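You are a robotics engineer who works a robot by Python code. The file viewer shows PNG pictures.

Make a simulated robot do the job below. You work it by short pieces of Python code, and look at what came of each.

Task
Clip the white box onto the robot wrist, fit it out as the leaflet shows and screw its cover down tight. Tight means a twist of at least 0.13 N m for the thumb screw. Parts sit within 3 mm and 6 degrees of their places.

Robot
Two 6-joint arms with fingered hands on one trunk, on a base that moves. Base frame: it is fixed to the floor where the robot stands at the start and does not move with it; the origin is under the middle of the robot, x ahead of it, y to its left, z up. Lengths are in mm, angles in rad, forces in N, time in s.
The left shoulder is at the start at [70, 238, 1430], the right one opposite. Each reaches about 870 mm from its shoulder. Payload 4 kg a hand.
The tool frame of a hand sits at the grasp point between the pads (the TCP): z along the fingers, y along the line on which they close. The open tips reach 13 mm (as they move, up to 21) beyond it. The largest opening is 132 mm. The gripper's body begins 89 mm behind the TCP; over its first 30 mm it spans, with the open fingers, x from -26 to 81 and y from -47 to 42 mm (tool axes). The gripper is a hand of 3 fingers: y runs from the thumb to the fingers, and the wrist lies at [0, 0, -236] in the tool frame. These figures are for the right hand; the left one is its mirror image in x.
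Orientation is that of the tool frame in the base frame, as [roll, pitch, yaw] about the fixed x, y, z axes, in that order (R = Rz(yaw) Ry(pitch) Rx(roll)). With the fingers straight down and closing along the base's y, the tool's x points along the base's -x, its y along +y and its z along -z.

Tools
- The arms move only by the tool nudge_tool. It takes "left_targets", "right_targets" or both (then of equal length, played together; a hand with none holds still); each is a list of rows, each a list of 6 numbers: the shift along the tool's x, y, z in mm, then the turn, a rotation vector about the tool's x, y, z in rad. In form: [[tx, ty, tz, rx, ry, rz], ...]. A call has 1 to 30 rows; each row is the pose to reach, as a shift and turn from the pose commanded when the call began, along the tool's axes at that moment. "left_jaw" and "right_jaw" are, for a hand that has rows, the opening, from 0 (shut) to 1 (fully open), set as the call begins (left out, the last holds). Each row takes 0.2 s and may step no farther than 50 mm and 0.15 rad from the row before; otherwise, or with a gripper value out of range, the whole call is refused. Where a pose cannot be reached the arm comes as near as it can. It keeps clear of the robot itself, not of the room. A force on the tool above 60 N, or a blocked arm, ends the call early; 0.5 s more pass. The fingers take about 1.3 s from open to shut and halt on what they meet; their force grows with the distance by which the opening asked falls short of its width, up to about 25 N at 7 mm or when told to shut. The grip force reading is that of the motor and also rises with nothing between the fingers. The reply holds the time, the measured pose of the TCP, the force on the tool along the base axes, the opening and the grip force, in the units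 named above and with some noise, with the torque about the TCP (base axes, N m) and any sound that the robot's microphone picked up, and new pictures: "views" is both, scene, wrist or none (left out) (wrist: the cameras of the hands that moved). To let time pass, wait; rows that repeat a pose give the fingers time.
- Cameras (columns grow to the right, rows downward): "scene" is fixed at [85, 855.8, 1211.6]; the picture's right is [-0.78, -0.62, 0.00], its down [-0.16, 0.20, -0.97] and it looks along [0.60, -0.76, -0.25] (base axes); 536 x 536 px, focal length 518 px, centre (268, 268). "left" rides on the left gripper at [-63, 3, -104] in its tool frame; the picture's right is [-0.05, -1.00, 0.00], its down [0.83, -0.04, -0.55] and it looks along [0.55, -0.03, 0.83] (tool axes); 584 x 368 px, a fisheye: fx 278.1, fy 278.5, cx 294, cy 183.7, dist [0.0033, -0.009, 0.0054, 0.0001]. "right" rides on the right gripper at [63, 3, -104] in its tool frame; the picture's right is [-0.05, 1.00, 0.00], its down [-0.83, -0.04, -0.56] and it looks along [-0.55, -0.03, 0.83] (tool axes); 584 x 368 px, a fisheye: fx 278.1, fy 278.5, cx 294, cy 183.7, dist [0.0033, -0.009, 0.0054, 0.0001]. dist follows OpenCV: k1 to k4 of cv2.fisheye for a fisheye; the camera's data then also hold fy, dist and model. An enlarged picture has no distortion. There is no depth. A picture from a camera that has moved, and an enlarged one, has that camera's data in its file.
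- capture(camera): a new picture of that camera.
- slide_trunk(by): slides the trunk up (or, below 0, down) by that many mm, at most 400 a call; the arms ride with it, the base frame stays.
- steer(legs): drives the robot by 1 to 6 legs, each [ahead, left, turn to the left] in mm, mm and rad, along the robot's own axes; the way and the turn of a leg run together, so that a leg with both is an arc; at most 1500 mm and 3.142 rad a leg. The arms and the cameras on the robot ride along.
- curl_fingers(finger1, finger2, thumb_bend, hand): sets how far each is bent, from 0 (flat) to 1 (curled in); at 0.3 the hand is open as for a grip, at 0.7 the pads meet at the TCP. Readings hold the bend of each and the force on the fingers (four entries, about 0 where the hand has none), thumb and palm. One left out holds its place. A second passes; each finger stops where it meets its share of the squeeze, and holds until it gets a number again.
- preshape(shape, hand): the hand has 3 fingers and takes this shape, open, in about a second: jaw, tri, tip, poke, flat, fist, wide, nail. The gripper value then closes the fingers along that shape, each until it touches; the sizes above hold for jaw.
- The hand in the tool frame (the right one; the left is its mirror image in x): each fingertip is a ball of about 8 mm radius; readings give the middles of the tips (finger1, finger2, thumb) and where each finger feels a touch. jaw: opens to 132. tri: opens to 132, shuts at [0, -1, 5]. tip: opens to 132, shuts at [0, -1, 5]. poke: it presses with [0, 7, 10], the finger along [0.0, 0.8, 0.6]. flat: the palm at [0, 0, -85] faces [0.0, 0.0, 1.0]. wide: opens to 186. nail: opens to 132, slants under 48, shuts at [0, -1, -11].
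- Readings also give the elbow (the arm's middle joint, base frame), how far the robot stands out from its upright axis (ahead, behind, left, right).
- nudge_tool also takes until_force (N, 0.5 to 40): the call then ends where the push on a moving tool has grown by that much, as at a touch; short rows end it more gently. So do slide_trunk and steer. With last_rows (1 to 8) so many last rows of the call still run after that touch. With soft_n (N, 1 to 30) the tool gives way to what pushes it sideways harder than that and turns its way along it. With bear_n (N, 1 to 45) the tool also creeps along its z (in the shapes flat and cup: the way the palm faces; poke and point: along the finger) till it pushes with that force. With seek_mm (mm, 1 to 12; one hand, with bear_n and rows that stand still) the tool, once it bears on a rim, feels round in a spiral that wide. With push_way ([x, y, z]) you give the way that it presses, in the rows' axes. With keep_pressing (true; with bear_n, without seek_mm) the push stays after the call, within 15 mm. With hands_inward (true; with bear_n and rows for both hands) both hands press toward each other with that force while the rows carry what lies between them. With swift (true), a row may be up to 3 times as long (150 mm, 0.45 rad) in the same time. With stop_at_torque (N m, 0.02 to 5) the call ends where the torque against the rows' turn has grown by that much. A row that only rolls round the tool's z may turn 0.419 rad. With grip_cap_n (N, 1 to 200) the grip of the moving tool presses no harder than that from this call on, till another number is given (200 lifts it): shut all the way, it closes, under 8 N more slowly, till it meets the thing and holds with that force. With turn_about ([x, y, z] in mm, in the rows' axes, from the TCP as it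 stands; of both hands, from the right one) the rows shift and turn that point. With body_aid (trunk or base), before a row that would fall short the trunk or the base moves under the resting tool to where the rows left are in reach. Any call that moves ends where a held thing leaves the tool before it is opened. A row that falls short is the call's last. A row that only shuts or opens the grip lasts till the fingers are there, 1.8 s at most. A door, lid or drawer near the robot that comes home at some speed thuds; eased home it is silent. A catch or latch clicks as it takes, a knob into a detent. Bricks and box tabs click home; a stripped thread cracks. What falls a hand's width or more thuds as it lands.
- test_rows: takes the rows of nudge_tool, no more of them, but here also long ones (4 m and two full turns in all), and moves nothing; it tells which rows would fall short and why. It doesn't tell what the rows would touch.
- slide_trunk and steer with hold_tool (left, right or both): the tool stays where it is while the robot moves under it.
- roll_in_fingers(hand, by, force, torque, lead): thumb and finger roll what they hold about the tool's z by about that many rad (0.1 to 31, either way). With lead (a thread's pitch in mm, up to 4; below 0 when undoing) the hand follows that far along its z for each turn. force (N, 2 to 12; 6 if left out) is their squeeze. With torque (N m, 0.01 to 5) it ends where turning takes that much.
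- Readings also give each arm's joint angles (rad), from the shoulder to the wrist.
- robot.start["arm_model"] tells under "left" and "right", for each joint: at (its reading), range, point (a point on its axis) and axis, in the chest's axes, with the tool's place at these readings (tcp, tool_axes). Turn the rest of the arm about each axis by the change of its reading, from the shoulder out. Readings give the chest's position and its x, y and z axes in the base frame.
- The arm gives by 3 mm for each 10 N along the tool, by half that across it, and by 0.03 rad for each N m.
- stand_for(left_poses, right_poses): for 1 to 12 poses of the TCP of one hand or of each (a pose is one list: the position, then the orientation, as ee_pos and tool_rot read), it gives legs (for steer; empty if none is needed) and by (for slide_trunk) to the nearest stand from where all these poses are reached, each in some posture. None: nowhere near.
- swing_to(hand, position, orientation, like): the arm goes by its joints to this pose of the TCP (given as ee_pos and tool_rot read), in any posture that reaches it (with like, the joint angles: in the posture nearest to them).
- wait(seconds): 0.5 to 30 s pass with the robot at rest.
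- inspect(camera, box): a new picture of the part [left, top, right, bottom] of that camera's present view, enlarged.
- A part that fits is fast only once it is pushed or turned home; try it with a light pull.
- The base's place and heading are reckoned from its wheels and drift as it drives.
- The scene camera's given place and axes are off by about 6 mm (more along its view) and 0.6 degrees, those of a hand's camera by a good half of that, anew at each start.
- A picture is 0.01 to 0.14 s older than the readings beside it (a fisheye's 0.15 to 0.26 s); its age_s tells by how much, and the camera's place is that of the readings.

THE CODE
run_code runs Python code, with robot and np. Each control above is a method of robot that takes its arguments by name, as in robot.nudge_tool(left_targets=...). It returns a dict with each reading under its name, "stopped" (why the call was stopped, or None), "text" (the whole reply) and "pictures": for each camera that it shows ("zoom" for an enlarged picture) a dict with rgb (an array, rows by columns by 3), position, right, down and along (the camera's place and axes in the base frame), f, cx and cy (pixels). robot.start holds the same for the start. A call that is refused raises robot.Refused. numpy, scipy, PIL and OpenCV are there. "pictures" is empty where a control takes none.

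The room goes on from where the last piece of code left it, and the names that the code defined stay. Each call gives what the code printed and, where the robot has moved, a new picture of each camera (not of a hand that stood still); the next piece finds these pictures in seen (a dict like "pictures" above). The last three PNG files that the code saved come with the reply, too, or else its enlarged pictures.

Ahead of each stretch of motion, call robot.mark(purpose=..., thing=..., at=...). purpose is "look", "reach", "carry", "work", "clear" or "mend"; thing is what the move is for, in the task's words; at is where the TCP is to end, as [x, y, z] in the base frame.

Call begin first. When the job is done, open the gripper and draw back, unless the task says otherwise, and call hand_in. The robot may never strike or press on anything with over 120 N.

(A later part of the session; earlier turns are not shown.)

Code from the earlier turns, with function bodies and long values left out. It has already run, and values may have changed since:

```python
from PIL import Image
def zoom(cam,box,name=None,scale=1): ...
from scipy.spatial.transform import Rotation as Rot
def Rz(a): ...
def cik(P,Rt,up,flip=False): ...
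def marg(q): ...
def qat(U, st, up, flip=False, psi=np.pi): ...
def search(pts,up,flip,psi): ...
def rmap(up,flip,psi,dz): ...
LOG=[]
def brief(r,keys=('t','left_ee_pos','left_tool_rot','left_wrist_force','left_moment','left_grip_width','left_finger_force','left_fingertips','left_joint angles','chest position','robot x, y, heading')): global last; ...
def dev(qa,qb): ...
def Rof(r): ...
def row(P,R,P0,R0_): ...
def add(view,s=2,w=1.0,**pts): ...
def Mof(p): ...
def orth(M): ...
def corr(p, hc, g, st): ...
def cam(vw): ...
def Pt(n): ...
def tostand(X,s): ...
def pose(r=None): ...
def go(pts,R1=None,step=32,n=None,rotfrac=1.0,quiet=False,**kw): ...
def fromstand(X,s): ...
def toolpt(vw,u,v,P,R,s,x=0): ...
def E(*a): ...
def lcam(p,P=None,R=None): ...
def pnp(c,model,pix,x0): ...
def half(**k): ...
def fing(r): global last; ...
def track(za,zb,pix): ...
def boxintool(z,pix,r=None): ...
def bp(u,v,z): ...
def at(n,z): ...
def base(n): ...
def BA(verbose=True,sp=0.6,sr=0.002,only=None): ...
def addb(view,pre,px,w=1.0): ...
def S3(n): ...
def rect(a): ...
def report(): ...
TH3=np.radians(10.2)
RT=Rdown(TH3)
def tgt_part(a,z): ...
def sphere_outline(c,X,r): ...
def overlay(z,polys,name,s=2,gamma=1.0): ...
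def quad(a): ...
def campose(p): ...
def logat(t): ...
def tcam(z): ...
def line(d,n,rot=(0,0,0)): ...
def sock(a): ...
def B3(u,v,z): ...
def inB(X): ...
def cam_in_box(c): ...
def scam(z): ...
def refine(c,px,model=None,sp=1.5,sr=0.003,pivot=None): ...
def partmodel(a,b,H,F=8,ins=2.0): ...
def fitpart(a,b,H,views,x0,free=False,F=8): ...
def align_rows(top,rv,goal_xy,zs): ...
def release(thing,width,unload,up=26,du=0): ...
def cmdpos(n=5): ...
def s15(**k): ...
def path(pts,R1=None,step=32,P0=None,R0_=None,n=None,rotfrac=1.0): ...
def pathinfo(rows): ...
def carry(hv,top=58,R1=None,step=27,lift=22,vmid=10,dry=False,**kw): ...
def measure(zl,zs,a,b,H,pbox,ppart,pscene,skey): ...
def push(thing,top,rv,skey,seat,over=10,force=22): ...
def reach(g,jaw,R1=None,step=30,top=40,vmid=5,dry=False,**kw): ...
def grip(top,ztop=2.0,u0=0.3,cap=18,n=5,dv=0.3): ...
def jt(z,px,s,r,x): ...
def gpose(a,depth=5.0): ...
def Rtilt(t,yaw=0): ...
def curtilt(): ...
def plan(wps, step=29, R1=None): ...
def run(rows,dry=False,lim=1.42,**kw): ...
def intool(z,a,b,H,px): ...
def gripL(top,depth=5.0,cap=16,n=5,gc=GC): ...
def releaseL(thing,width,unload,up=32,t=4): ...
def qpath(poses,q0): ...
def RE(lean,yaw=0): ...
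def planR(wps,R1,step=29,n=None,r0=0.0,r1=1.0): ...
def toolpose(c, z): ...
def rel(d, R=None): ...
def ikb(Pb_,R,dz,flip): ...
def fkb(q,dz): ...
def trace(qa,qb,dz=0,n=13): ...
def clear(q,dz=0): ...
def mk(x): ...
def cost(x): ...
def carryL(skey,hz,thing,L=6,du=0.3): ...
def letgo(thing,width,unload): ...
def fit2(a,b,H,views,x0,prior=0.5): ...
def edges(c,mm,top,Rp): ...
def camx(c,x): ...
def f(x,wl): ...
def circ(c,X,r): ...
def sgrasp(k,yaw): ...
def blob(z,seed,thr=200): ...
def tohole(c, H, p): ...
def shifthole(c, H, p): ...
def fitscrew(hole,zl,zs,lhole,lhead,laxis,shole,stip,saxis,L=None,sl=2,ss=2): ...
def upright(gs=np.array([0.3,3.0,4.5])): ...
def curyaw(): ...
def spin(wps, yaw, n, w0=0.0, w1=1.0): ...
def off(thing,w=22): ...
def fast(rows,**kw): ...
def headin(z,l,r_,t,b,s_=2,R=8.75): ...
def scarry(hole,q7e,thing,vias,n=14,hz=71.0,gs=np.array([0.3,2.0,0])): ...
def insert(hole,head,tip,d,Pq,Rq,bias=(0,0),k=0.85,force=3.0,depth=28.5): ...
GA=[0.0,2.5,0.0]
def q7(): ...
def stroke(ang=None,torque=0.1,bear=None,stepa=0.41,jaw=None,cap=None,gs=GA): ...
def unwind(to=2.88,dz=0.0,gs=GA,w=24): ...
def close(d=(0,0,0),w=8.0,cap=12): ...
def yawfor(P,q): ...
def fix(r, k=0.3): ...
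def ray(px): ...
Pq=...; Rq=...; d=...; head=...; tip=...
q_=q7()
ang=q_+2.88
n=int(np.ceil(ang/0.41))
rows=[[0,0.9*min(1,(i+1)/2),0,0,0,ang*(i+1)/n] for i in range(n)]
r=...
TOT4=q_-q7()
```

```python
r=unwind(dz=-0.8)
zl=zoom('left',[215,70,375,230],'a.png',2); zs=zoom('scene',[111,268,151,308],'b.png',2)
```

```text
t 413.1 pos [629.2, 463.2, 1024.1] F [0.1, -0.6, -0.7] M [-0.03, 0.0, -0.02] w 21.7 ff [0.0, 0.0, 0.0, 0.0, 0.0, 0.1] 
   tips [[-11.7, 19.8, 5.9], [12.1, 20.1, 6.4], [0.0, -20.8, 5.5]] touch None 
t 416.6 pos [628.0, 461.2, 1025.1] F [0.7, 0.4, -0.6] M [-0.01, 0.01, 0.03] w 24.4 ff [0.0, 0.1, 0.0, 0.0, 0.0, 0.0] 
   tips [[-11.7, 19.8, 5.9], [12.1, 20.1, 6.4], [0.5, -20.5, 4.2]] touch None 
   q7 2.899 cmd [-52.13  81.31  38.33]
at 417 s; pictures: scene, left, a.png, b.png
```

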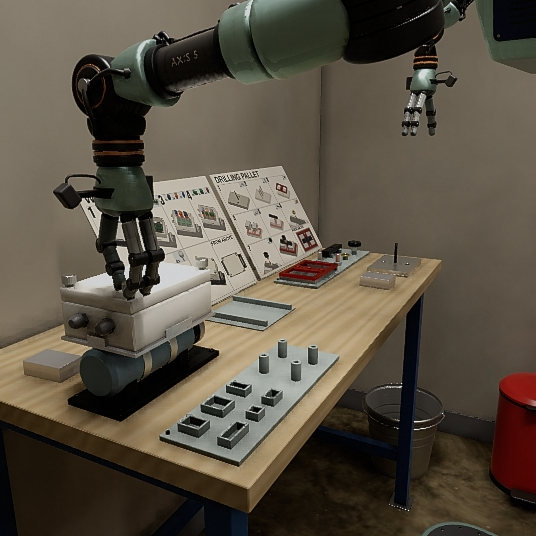

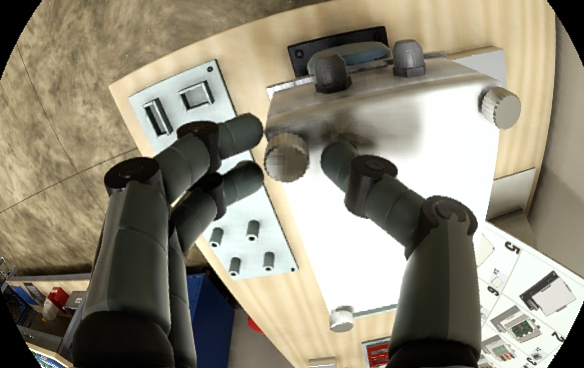

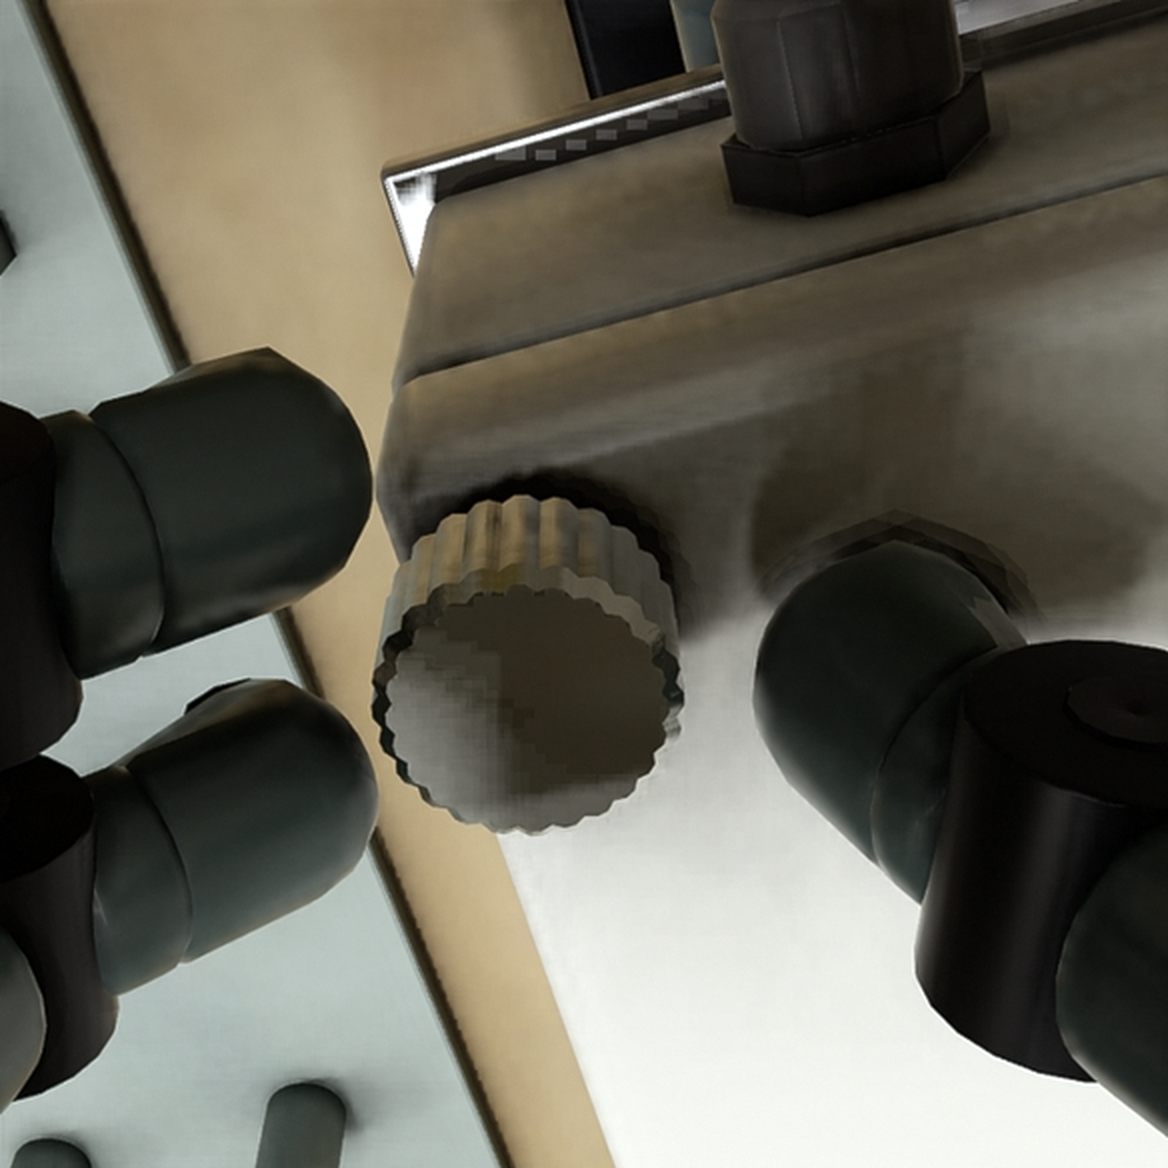

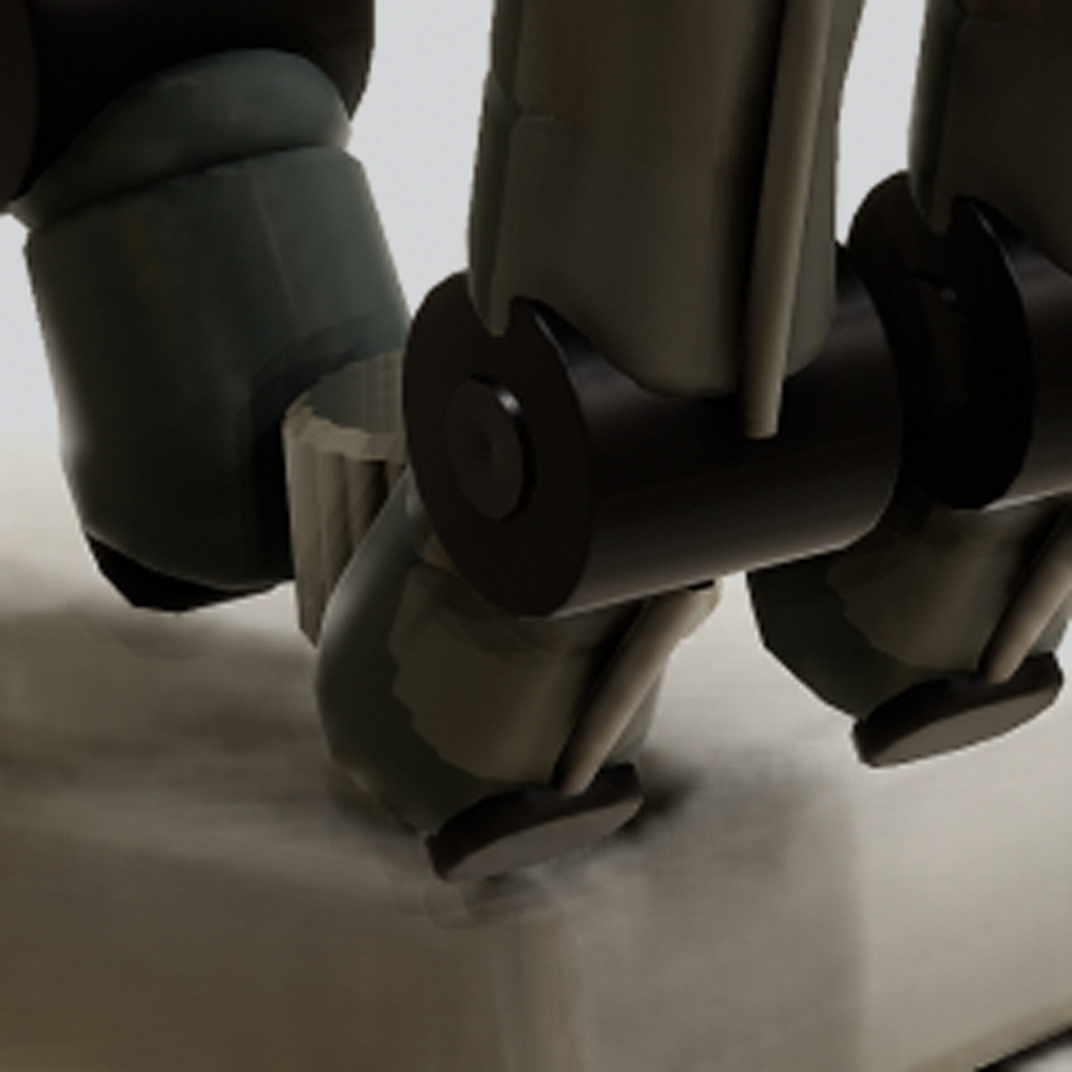

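```python
print(headin(zl,386,669,588,830))
r=close((-0.2,0.0,0.0))
q_=q7(); r=stroke(torque=0.1); TOT4+=q_-q7(); print(TOT4)
zl=zoom('left',[215,70,375,230],'a.png',1); zs=zoom('scene',[111,268,151,308],'b.png',1)
```

```text
(array([-1.1 ,  2.64, -1.69]), array([ 0.9, -0.9, -1. ,  1.1]))
t 417.9 pos [628.4, 461.5, 1025.4] F [-0.7, -0.28, 0.36] M [0.01, 0.0, 0.0] w 13.3 ff [3.7, 5.2, 0.0, 0.1, 8.6, 0.0] 
   tips [[-11.7, 11.9, 5.3], [11.5, 13.3, 4.6], [-0.1, -14.0, 3.2]] touch [[-6.8, 7.7, 5.0], [7.4, 8.7, 4.6], [1.2, -8.0, 2.9]] 
t 421.4 pos [627.8, 463.4, 1023.3] F [-1.3, -3.2, -0.4] M [-0.02, 0.04, 0.03] w 12.6 ff [4.8, 7.9, 0.1, 0.0, 7.9, 0.0] 
   tips [[-11.7, 11.9, 5.3], [11.5, 13.3, 4.6], [-0.1, -14.0, 3.2]] touch [[-7.4, 9.2, 4.9], [7.1, 8.6, 4.8], [1.9, -6.6, 2.7]] 
   turned 5.79 q7 -2.896 cmd [-52.17  82.44  38.19] []
11.431999999999999
at 421 s; pictures: scene, left, a.png, b.png
```

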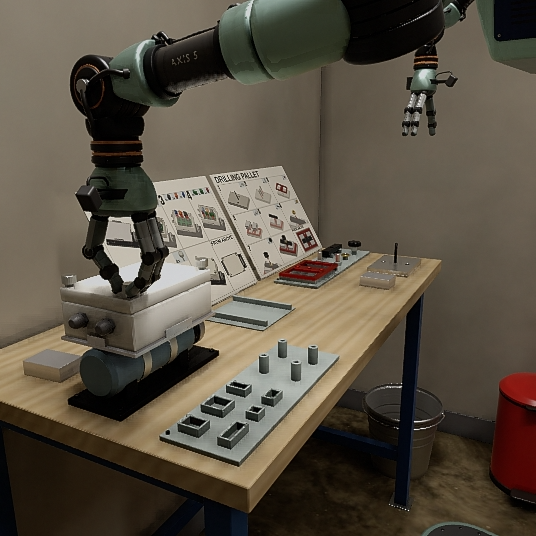

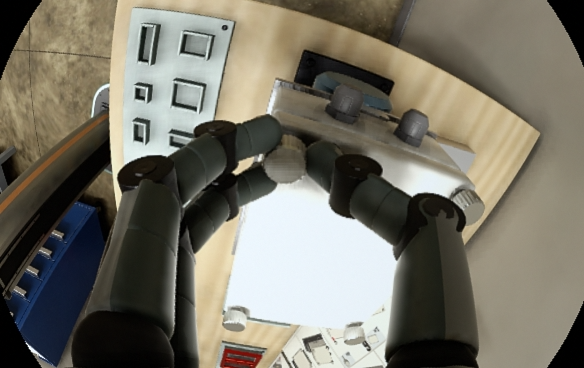

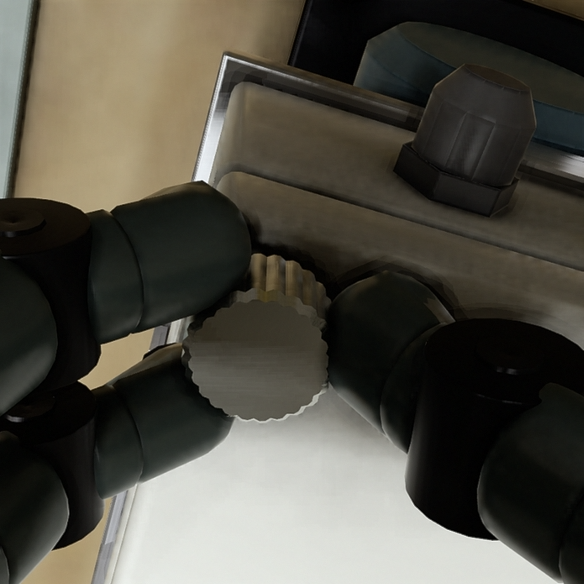

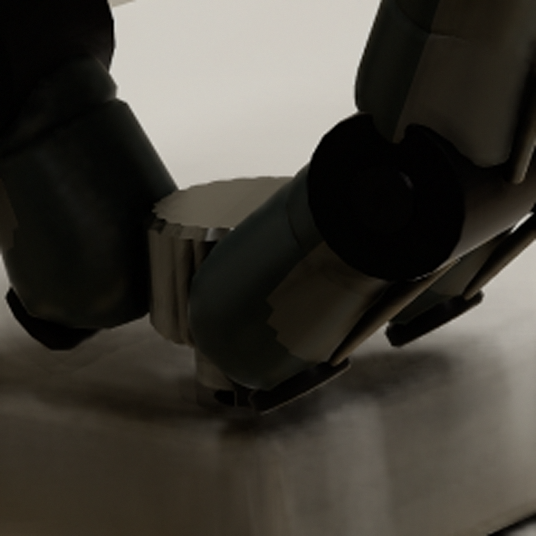

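```python
for dz_,db in ((0.1,[-0.25,-0.6,0]),(0.4,None)):
    F=np.array(r['left_wrist_force']); db=np.array(db) if db is not None else np.r_[np.clip(F[:2]*0.17,-0.6,0.6),0]
    r=unwind()
    if r is None: break
    dd=pose()[1].T@db; dd[2]=dz_
    r=close(tuple(dd))
    q_=q7(); r=stroke(torque=0.1); TOT4+=q_-q7(); print(TOT4)
    if r['stopped']: break
zl=zoom('left',[215,70,375,230],'a.png',1); zs=zoom('scene',[111,268,151,308],'b.png',1)
```

```text
t 422.6 pos [627.8, 463.6, 1023.4] F [-0.92, -0.72, 0.12] M [0.0, -0.01, 0.0] w 23.5 ff [0.0, 0.0, 0.1, 0.0, 0.0, 0.0] 
   tips [[-11.5, 18.8, 4.8], [11.6, 19.6, 5.3], [0.0, -19.4, 3.4]] touch None 
t 426.1 pos [629.0, 461.9, 1024.1] F [-0.1, 0.3, 0.4] M [0.0, 0.01, 0.0] w 23.5 ff [0.1, 0.0, 0.0, 0.0, 0.0, 0.0] 
   tips [[-12.8, 20.1, 5.5], [11.6, 19.6, 5.3], [-0.3, -21.2, 3.6]] touch None 
   q7 2.89 cmd [-52.49  80.83  38.29]
t 427.5 pos [627.4, 461.4, 1024.6] F [0.55, 0.26, 0.26] M [0.0, 0.04, 0.02] w 12.6 ff [2.4, 3.6, 0.0, 0.0, 6.6, 0.0] 
   tips [[-11.5, 12.6, 5.4], [11.7, 13.6, 5.2], [-0.5, -13.9, 3.4]] touch [[-6.6, 9.3, 4.7], [7.1, 9.5, 4.9], [1.7, -6.8, 4.0]] 
t 431.6 pos [628.2, 462.3, 1022.4] F [3.2, -0.1, -0.3] M [0.01, 0.03, 0.02] w 11.6 ff [3.9, 5.9, 0.1, 0.1, 10.5, 0.1] 
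   tips [[-11.5, 12.6, 5.4], [12.3, 12.6, 5.4], [-0.5, -13.9, 3.4]] touch [[-6.8, 9.1, 4.7], [7.4, 9.2, 4.1], [1.2, -7.4, 4.4]] 
   turned 5.76 q7 -2.875 cmd [-52.76  81.91  38.09] []
17.194
t 433.2 pos [628.0, 461.1, 1023.9] F [0.74, 0.41, -0.87] M [0.0, 0.02, -0.01] w 24.1 ff [0.0, 0.0, 0.1, 0.0, 0.0, 0.0] 
   tips [[-11.8, 20.1, 5.4], [12.7, 20.5, 5.1], [0.2, -21.2, 3.9]] touch None 
t 436.6 pos [629.3, 461.2, 1024.8] F [-0.1, 0.6, 0.7] M [-0.05, -0.01, 0.02] w 24.1 ff [0.1, 0.1, 0.0, 0.1, 0.1, 0.1] 
   tips [[-11.8, 20.1, 5.4], [12.7, 20.5, 5.1], [0.2, -21.2, 3.9]] touch None 
   q7 2.883 cmd [-52.42  81.03  38.1 ]
t 438.0 pos [629.0, 461.3, 1024.6] F [-0.58, -0.29, 0.04] M [-0.02, -0.01, 0.06] w 12.1 ff [2.9, 4.2, 0.0, 0.0, 7.0, 0.0] 
   tips [[-11.7, 13.2, 5.1], [11.9, 13.5, 4.6], [-0.1, -13.8, 3.6]] touch [[-7.0, 8.9, 5.7], [7.3, 10.0, 4.8], [0.7, -6.6, 3.8]] 
t 441.4 pos [629.4, 463.5, 1023.1] F [-2.5, -0.6, -0.1] M [0.02, 0.04, 0.01] w 12.2 ff [5.6, 6.7, 0.0, 0.0, 8.7, 0.0] 
   tips [[-11.7, 13.2, 5.1], [11.9, 13.5, 4.6], [-0.3, -12.8, 3.2]] touch [[-6.9, 8.5, 5.7], [7.8, 10.3, 4.7], [1.1, -7.2, 2.9]] 
   turned 5.77 q7 -2.887 cmd [-52.04  81.76  37.66] []
22.959
at 441 s; pictures: scene, a.png, b.png
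```

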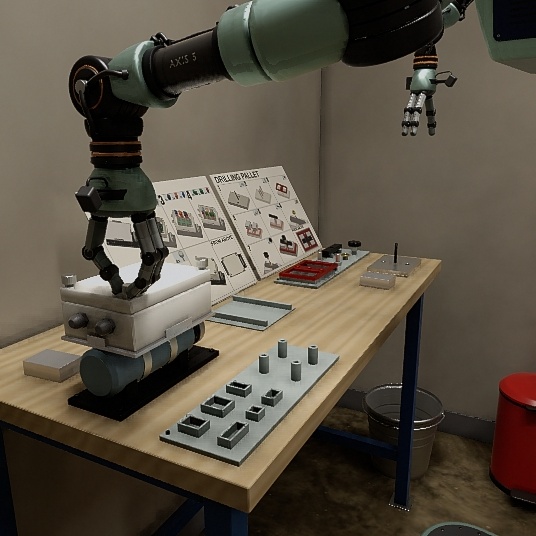

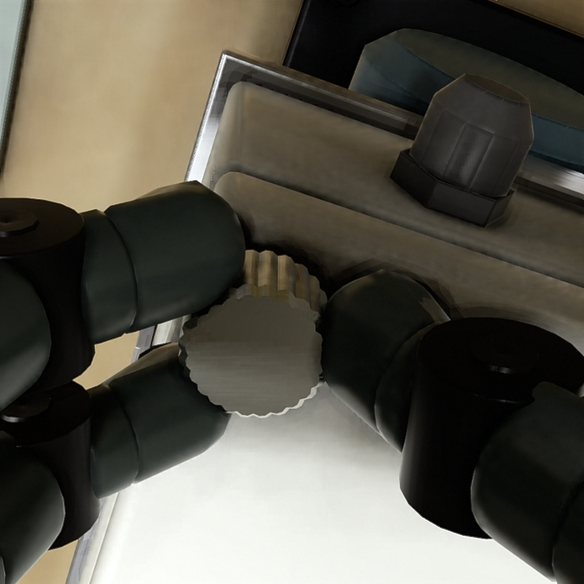

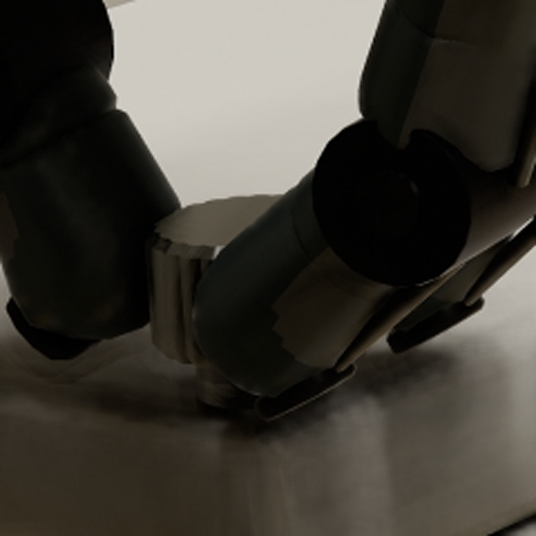

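```python
r=unwind(to=2.2)
if r is not None:
    dd=pose()[1].T@np.array([-0.3,-0.1,0.0]); dd[2]=0.3
    r=close(tuple(dd),w=0.0,cap=22)
    A=np.cumsum([0.3]*4+[0.15]*25); q_=q7()
    r=robot.nudge_tool(left_targets=[[0,0,0,0,0,float(a)] for a in A],turn_about=list(GA),stop_at_torque=0.19); fing(r)
    TOT4+=q_-q7(); print(TOT4,q7(),inB(cmdpos()),[l for l in r['text'].split('\n') if 'heard' in l])
zl=zoom('left',[215,70,375,230],'a.png',1); zs=zoom('scene',[111,268,151,308],'b.png',1)
```

```text
t 442.7 pos [629.5, 461.7, 1024.5] F [-0.94, 0.17, -0.72] M [-0.02, -0.02, -0.03] w 23.8 ff [0.1, 0.0, 0.0, 0.0, 0.1, 0.0] 
   tips [[-11.6, 18.9, 6.3], [12.3, 20.0, 5.2], [-0.3, -19.4, 3.8]] touch None 
t 445.8 pos [628.1, 460.1, 1023.3] F [0.1, -0.5, -0.2] M [-0.01, -0.07, -0.04] w 23.8 ff [0.1, 0.0, 0.0, 0.0, 0.1, 0.0] 
   tips [[-11.9, 20.1, 5.5], [12.3, 20.0, 5.2], [0.2, -20.8, 3.2]] touch None 
   q7 2.215 cmd [-52.9   79.38  37.56]
t 446.9 pos [628.1, 460.2, 1023.5] F [0.95, 0.29, 0.59] M [0.01, 0.01, -0.01] w 9.8 ff [8.4, 7.6, 0.0, 0.0, 15.5, 0.0] 
   tips [[-11.5, 13.1, 5.0], [11.9, 13.7, 5.3], [-0.4, -13.0, 4.3]] touch [[-7.2, 9.3, 4.6], [7.1, 10.1, 5.1], [-0.4, -6.9, 2.7]] 
t 453.3 pos [627.4, 463.8, 1022.6] F [2.1, 1.5, 0.0] M [0.0, -0.01, 0.09] w 9.4 ff [11.7, 18.3, 0.0, 0.0, 21.5, 0.0] 
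   tips [[-11.8, 12.0, 4.8], [12.3, 13.7, 5.4], [0.4, -11.7, 4.0]] touch [[-7.1, 10.2, 5.5], [6.8, 10.4, 4.8], [-0.1, -5.8, 4.3]] stopped in row 25 (left hand): the torque grew by the amount asked; the commanded pose is now the measured one
27.177 -2.005 [-54.15  83.98  36.31] []
at 453 s; pictures: scene, left, a.png, b.png
```

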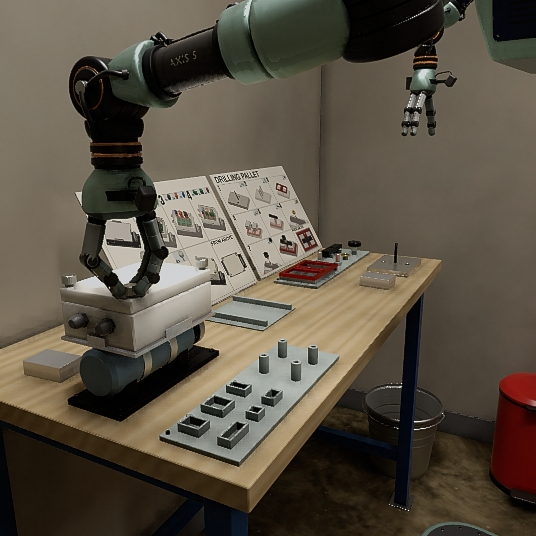

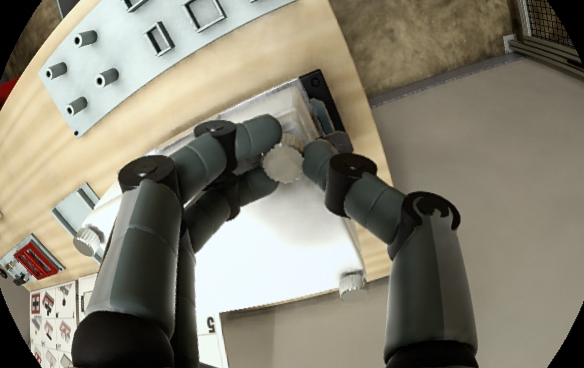

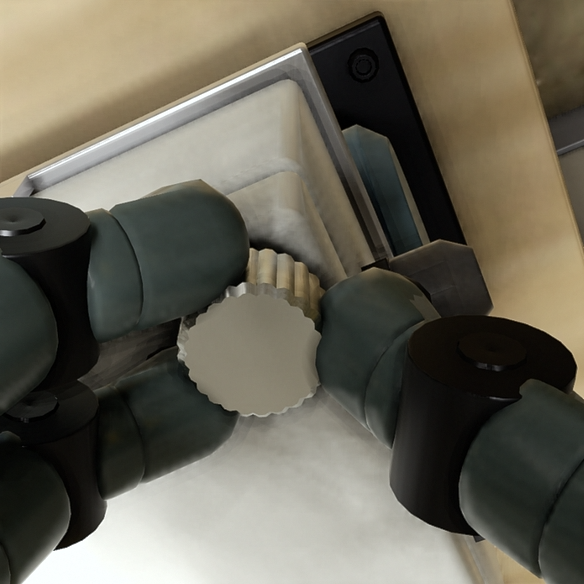

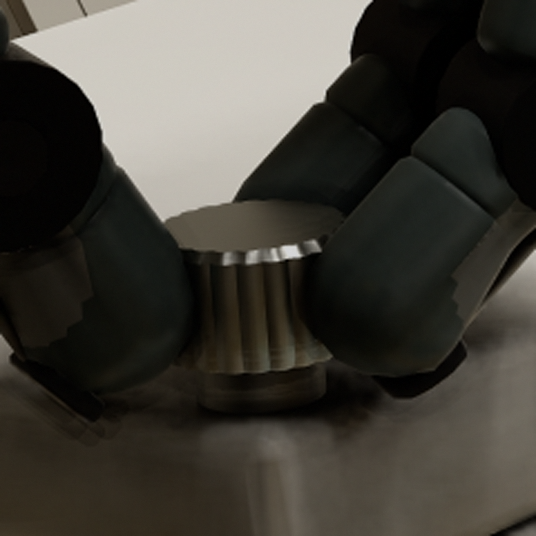

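```python
r=robot.nudge_tool(left_targets=[[0,0,0,0,0,a] for a in (0.12,0.24,0.24)],turn_about=list(GA),stop_at_torque=0.17); fing(r); print(q7(),[l for l in r['text'].split('\n') if 'heard' in l])
r=robot.wait(seconds=0.5); fing(r)
```

```text
t 454.4 pos [627.9, 463.5, 1022.7] F [1.7, 1.9, 0.6] M [-0.04, -0.03, 0.22] w 9.3 ff [10.0, 19.2, 0.0, 0.0, 23.0, 0.0] 
   tips [[-11.8, 12.0, 4.8], [12.3, 13.7, 5.4], [0.4, -11.7, 4.0]] touch [[-7.0, 9.5, 4.9], [7.6, 10.1, 5.2], [0.4, -7.4, 4.3]] 
-2.246 []
t 454.9 pos [627.9, 463.5, 1022.7] F [0.85, 1.52, -0.2] M [-0.03, -0.05, 0.22] w 9.3 ff [10.1, 19.2, 0.0, 0.0, 23.0, 0.1] 
   tips [[-11.8, 12.0, 4.8], [12.3, 13.7, 5.4], [0.4, -11.7, 4.0]] touch [[-7.5, 9.4, 4.9], [7.8, 10.1, 4.7], [0.2, -6.9, 3.7]]
at 455 s; pictures: scene, left
```

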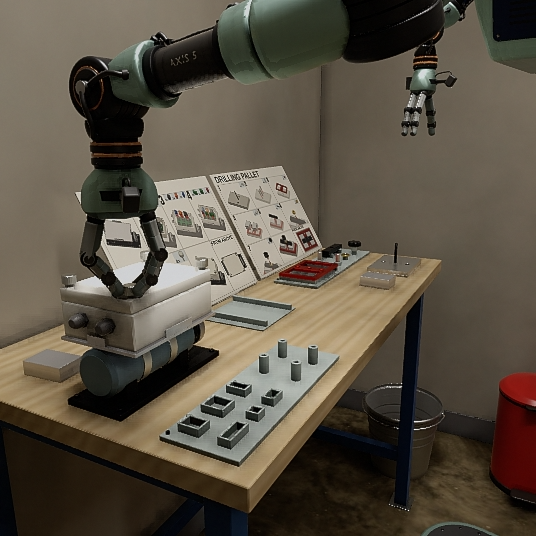

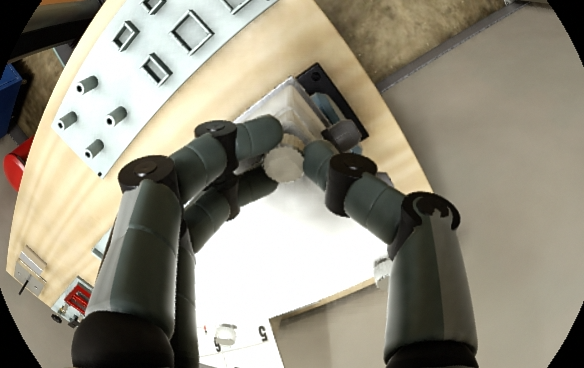

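```python
ref=[l for l in LOG if 284<l['t']<291 and 'left_ee_pos' in l]
ax=np.mean([np.array(l['left_ee_pos'])+Rot.from_euler('xyz',l['left_tool_rot']).as_matrix()@np.array(GA) for l in ref],0); axb=inB(ax); print(axb)
r=off('thumb screw 4',25)
assert max(r['left_finger forces'])<0.8
a=inB(cmdpos()); yaw=yawfor(np.array([55,80,38.]),-0.8); gb=axb-Rz(-TH3)@Rtilt(0,yaw)@np.array(GA); gb[2]=37.6; print(a,gb,curyaw(),yaw)
rows=spin([(a[0]+2,a[1],a[2]+20),(0,81,62),(gb[0]-1,gb[1],gb[2]+20),tuple(gb)],yaw,10,w0=1/10,w1=9/10)
t=robot.test_rows(left_targets=rows)['text']; print(t[:200]); m=pathinfo(rows)
if t.startswith('every') and m<1.42:
    robot.mark(purpose='reach',thing='thumb screw 2',at=[float(x) for x in B3(*gb)])
    r=fast(rows)
    z=zoom('left',[215,70,375,230],'a.png',2)
```

```text
[55.44 80.81 37.15]
t 456.1 pos [626.9, 463.9, 1022.3] F [-0.1, -0.4, -0.4] M [0.01, 0.03, -0.02] w 25.4 ff [0.0, 0.0, 0.1, 0.1, 0.0, 0.1] 
   tips [[-12.1, 21.6, 5.3], [12.5, 21.5, 4.6], [-0.4, -21.7, 3.6]] touch None 
[-53.27  83.42  36.89] [53.25 82.01 37.6 ] -130.79658502161192 -28.84601244961015
every row is in reach
left fingertips at the last pose, as now bent (base frame): [[748.0, 463.0, 1020.0], [756.0, 486.0, 1020.0], [711.0, 488.0, 1020.0]]
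[[-53. -51. -41. -21.   0.  23.  43.  52.  53.  53.]
 [ 83.  83.  83.  82.  81.  81.  82.  82.  82.  82.]
 [ 48.  57.  60.  61.  62.  62.  60.  58.  49.  38.]] 
q2 [1.1  1.12 1.08 0.99 0.92 0.85 0.79 0.76 0.75 0.74]
refused: row 2 steps farther than a row can; nothing moved
t 458.8 pos [733.1, 480.6, 1025.8] F [-0.5, 0.1, 0.2] M [-0.01, 0.02, -0.01] w 25.2 ff [0.1, 0.0, 0.1, 0.1, 0.1, 0.1] 
   tips [[-12.1, 21.6, 5.3], [12.5, 21.5, 4.6], [-0.4, -21.7, 3.6]] touch None 
[3.135, 0.004, 1.249] [0.543, 0.749, 0.0, 0.846, 0.632, -1.536, -0.78] [54.08 81.16 39.6 ] [52.47 82.14 38.26]
at 459 s; pictures: scene, left, a.png
```

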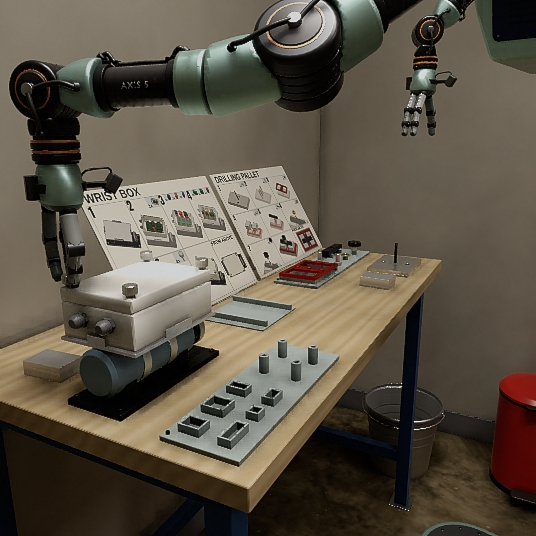

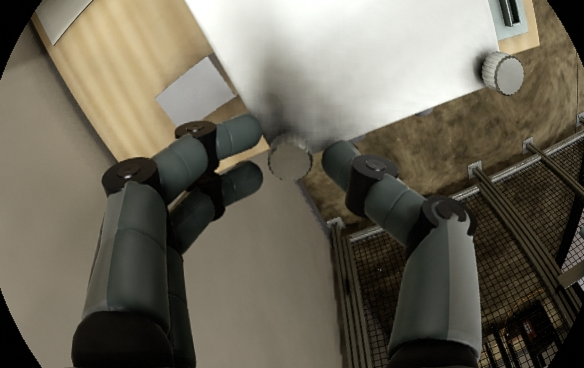

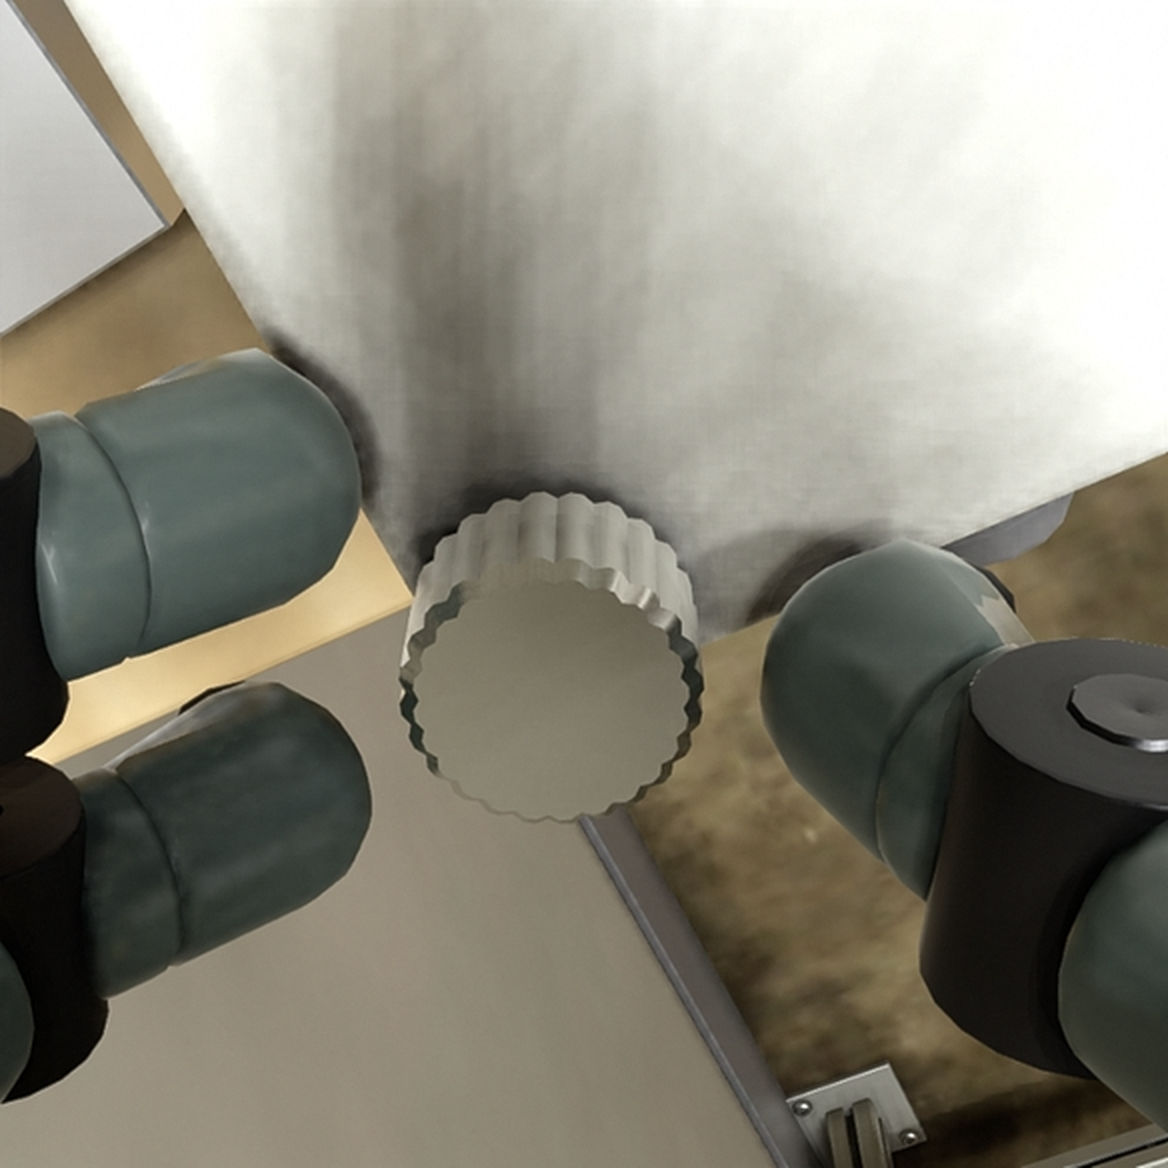

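```python
print(headin(z,413,690,582,819))
robot.mark(purpose='work',thing='thumb screw 2',at=[float(x) for x in B3(53,81,37.3)])
r=close((0.0,-1.4,1.1),w=0.0,cap=22); q_=q7()
z0=zoom('left',[215,70,375,230],'a.png',1)
r=robot.nudge_tool(left_targets=[[0,0,0,0,0,a] for a in (0.14,0.27,0.40,0.40)],turn_about=list(GA),stop_at_torque=0.22); fing(r); print(q_-q7(),[l for l in r['text'].split('\n') if 'heard' in l])
z1=zoom('left',[215,70,375,230],'b.png',1)
```

```text
(array([-0.32,  1.14,  0.89]), array([ 1. , -1. , -1.1,  1.2]))
t 459.8 pos [731.3, 481.1, 1023.5] F [0.55, 0.01, 0.41] M [-0.01, -0.02, 0.0] w 9.7 ff [5.3, 4.7, 0.1, 0.0, 9.8, 0.0] 
   tips [[-11.3, 12.7, 6.2], [11.6, 14.1, 5.5], [-0.1, -13.6, 3.1]] touch [[-6.5, 8.2, 5.5], [6.6, 10.9, 5.0], [0.4, -7.0, 3.3]] 
t 461.4 pos [732.7, 482.4, 1023.0] F [2.6, -1.6, 0.1] M [0.01, -0.01, 0.19] w 10.3 ff [12.3, 20.7, 0.0, 0.0, 19.2, 0.0] 
   tips [[-12.8, 13.2, 5.0], [11.9, 12.2, 4.8], [-0.2, -12.5, 2.6]] touch [[-7.6, 10.6, 4.4], [7.0, 10.1, 5.4], [-0.3, -7.9, 4.1]] stopped in row 4 (left hand): the torque grew by the amount asked; the commanded pose is now the measured one
0.401 []
at 461 s; pictures: scene, left, a.png, b.png
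```

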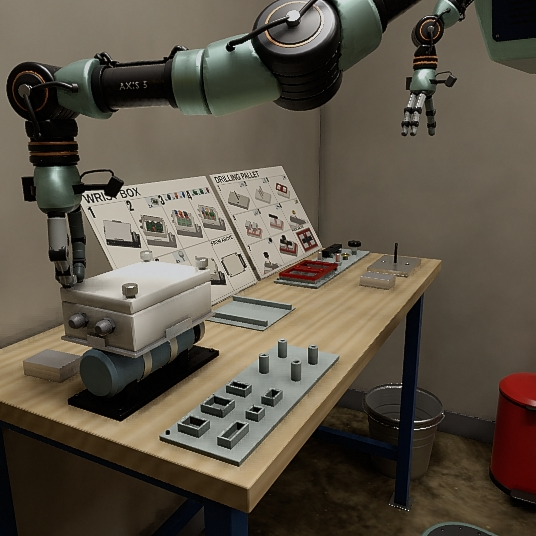

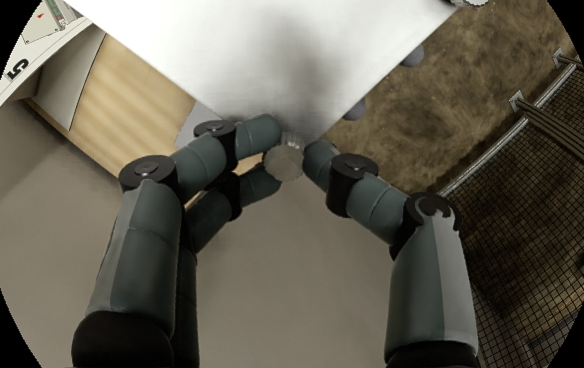

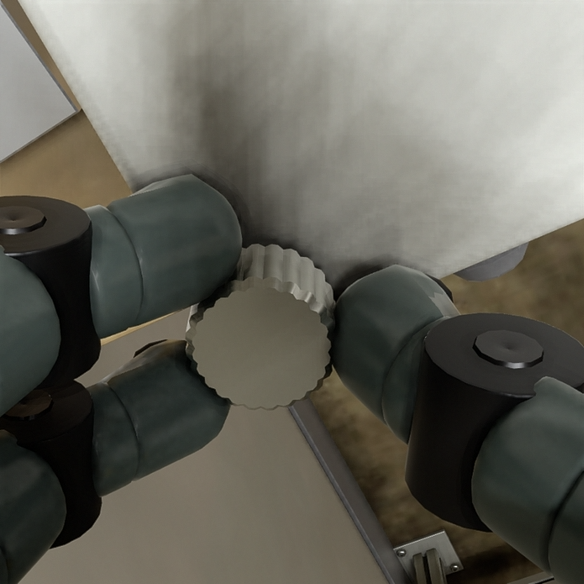

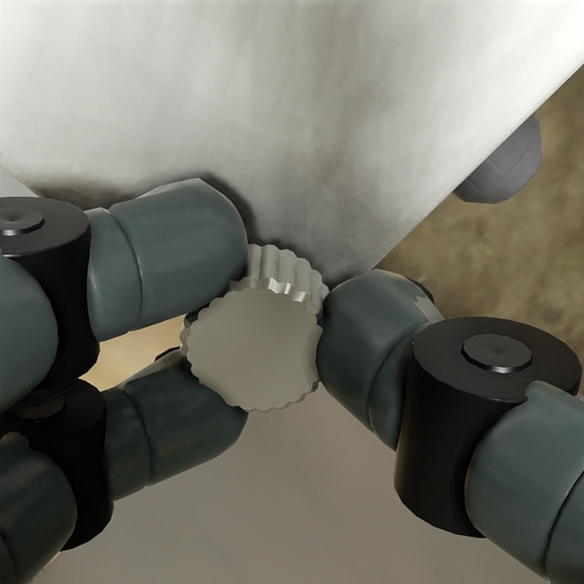

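```python
r=off('thumb screw 2',25)
assert max(r['left_finger forces'])<0.8
a=inB(cmdpos())
for e_ in ((0,-30,180),(10,-20,170),(20,0,160),(40,40,160)):
    q=ikb(np.array(e_,float),RT,0,True); print(e_,None if q is None else q.round(2))
    if q is not None and q[1]<1.3: break
rows=spin([(a[0],a[1],a[2]+30),(a[0]-8,a[1]-15,a[2]+80),e_],-10,8,w0=2/8,w1=1.0)
t=robot.test_rows(left_targets=rows)['text']; print(t[:200]); m=pathinfo(rows)
if t.startswith('every') and m<1.42:
    robot.mark(purpose='clear',thing='white box',at=[float(x) for x in B3(*e_)])
    r=fast(rows,left_jaw=1.0)
    z=zoom('scene',[40,230,240,430],'a.png',2)
```

```text
t 462.5 pos [731.6, 482.8, 1024.1] F [0.6, 0.2, -0.2] M [0.01, 0.0, 0.0] w 25.9 ff [0.0, 0.1, 0.0, 0.0, 0.0, 0.0] 
   tips [[-11.1, 20.6, 4.3], [12.7, 20.9, 4.5], [-0.1, -20.8, 3.8]] touch None 
(0, -30, 180) [ 0.32  0.91  0.    1.65  0.93 -1.94  0.25]
every row is in reach
left fingertips at the last pose, as now bent (base frame): [[720.0, 352.0, 1163.0], [720.0, 376.0, 1163.0], [678.0, 363.0, 1163.0]]
[[ 52.  52.  47.  40.  30.  19.   8.  -0.]
 [ 83.  82.  73.  59.  38.  14. -10. -28.]
 [ 54.  78. 108. 131. 152. 167. 177. 181.]] 
q2 [0.76 0.79 0.83 0.87 0.9  0.92 0.93 0.92]
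t 464.7 pos [699.3, 363.0, 1168.1] F [-0.1, 0.2, 0.6] M [0.01, 0.0, 0.02] w 131.3 ff [0.1, 0.1, 0.0, 0.0, 0.0, 0.0] 
   tips [[-12.7, 73.6, 5.3], [12.7, 74.6, 4.7], [-0.3, -76.4, 3.7]] touch None 
[3.137, 0.004, 1.574] [0.305, 0.941, 0.0, 1.667, 0.972, -1.923, 0.098] [ -0.01 -28.59 181.9 ] [ -0.47 -27.9  181.39]
at 465 s; pictures: scene, left, a.png
```

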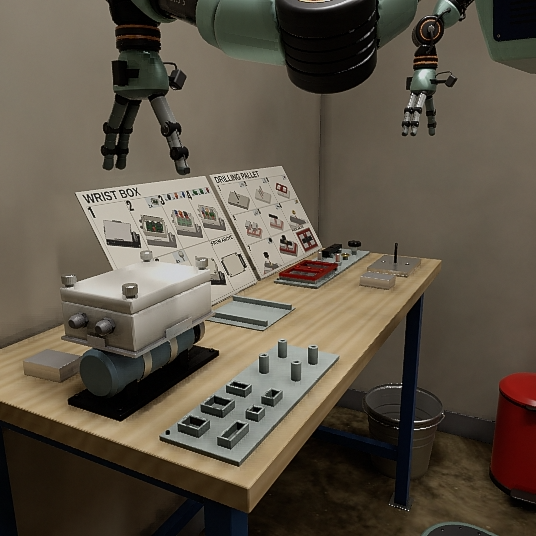

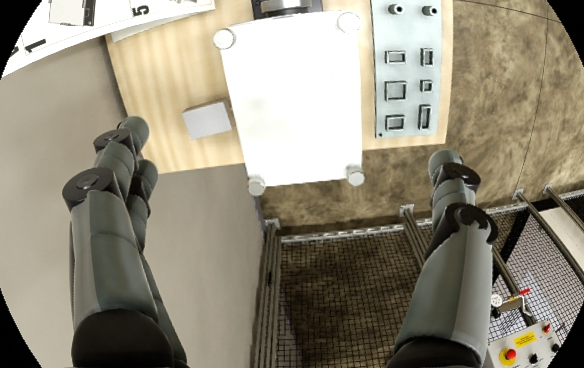

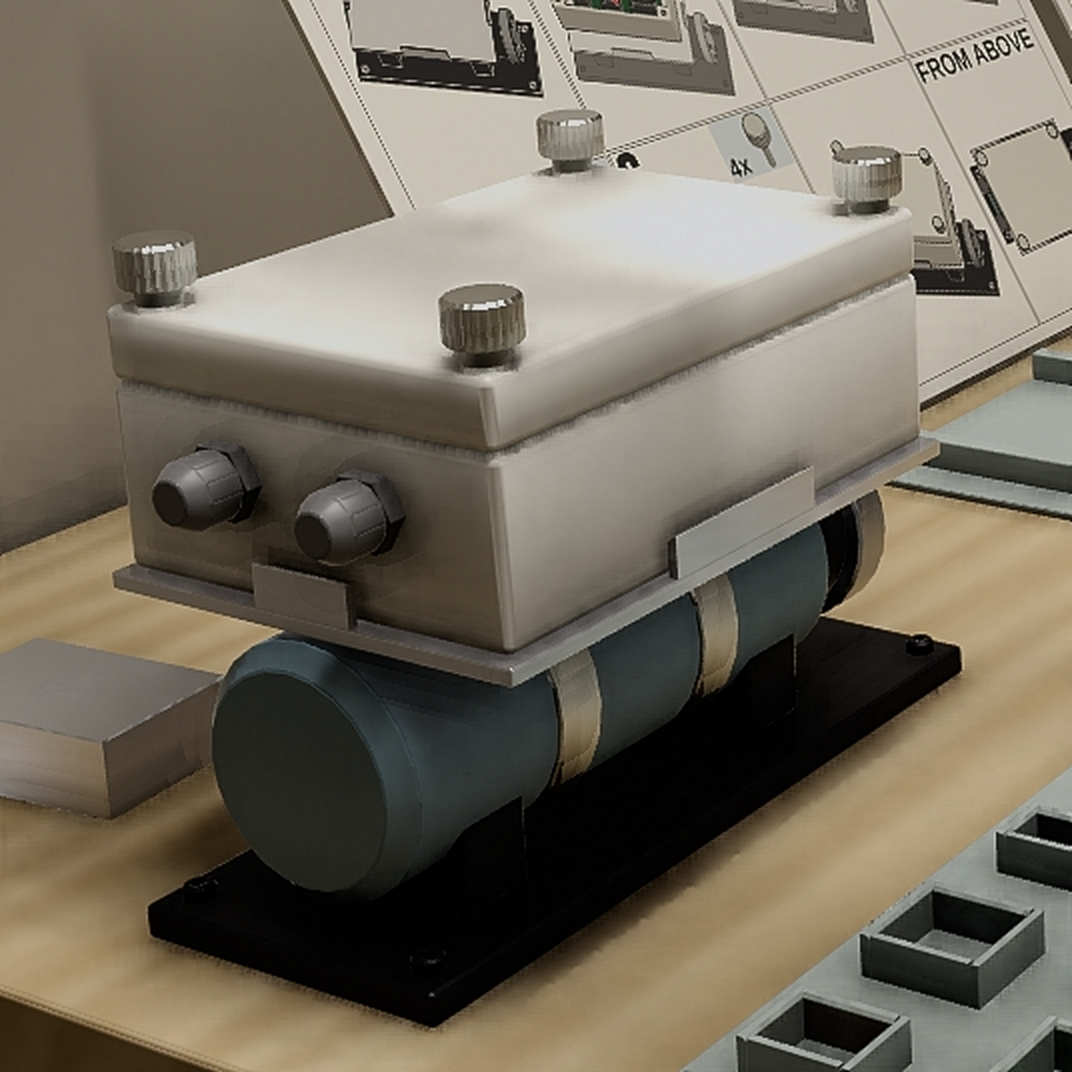

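```python
s0=robot.start['pictures']['scene']['rgb']; s1=robot.capture(camera='scene')['pictures']['scene']['rgb']
A_=Image.fromarray(np.vstack([s0[150:490,0:460],s1[150:490,0:460]])).resize((920,1360),Image.LANCZOS); A_.save('cmp.png')
tiles=[np.array(Image.fromarray(zoom('scene',[x-18,y-22,x+18,y+14])['rgb']).resize((450,450))) for x,y in ((70,286),(131,297),(147,261),(202,269))]
Image.fromarray(np.vstack([np.hstack(tiles[:2]),np.hstack(tiles[2:])])).save('collars.png')
```

```text
at 465 s; pictures: cmp.png, collars.png
```

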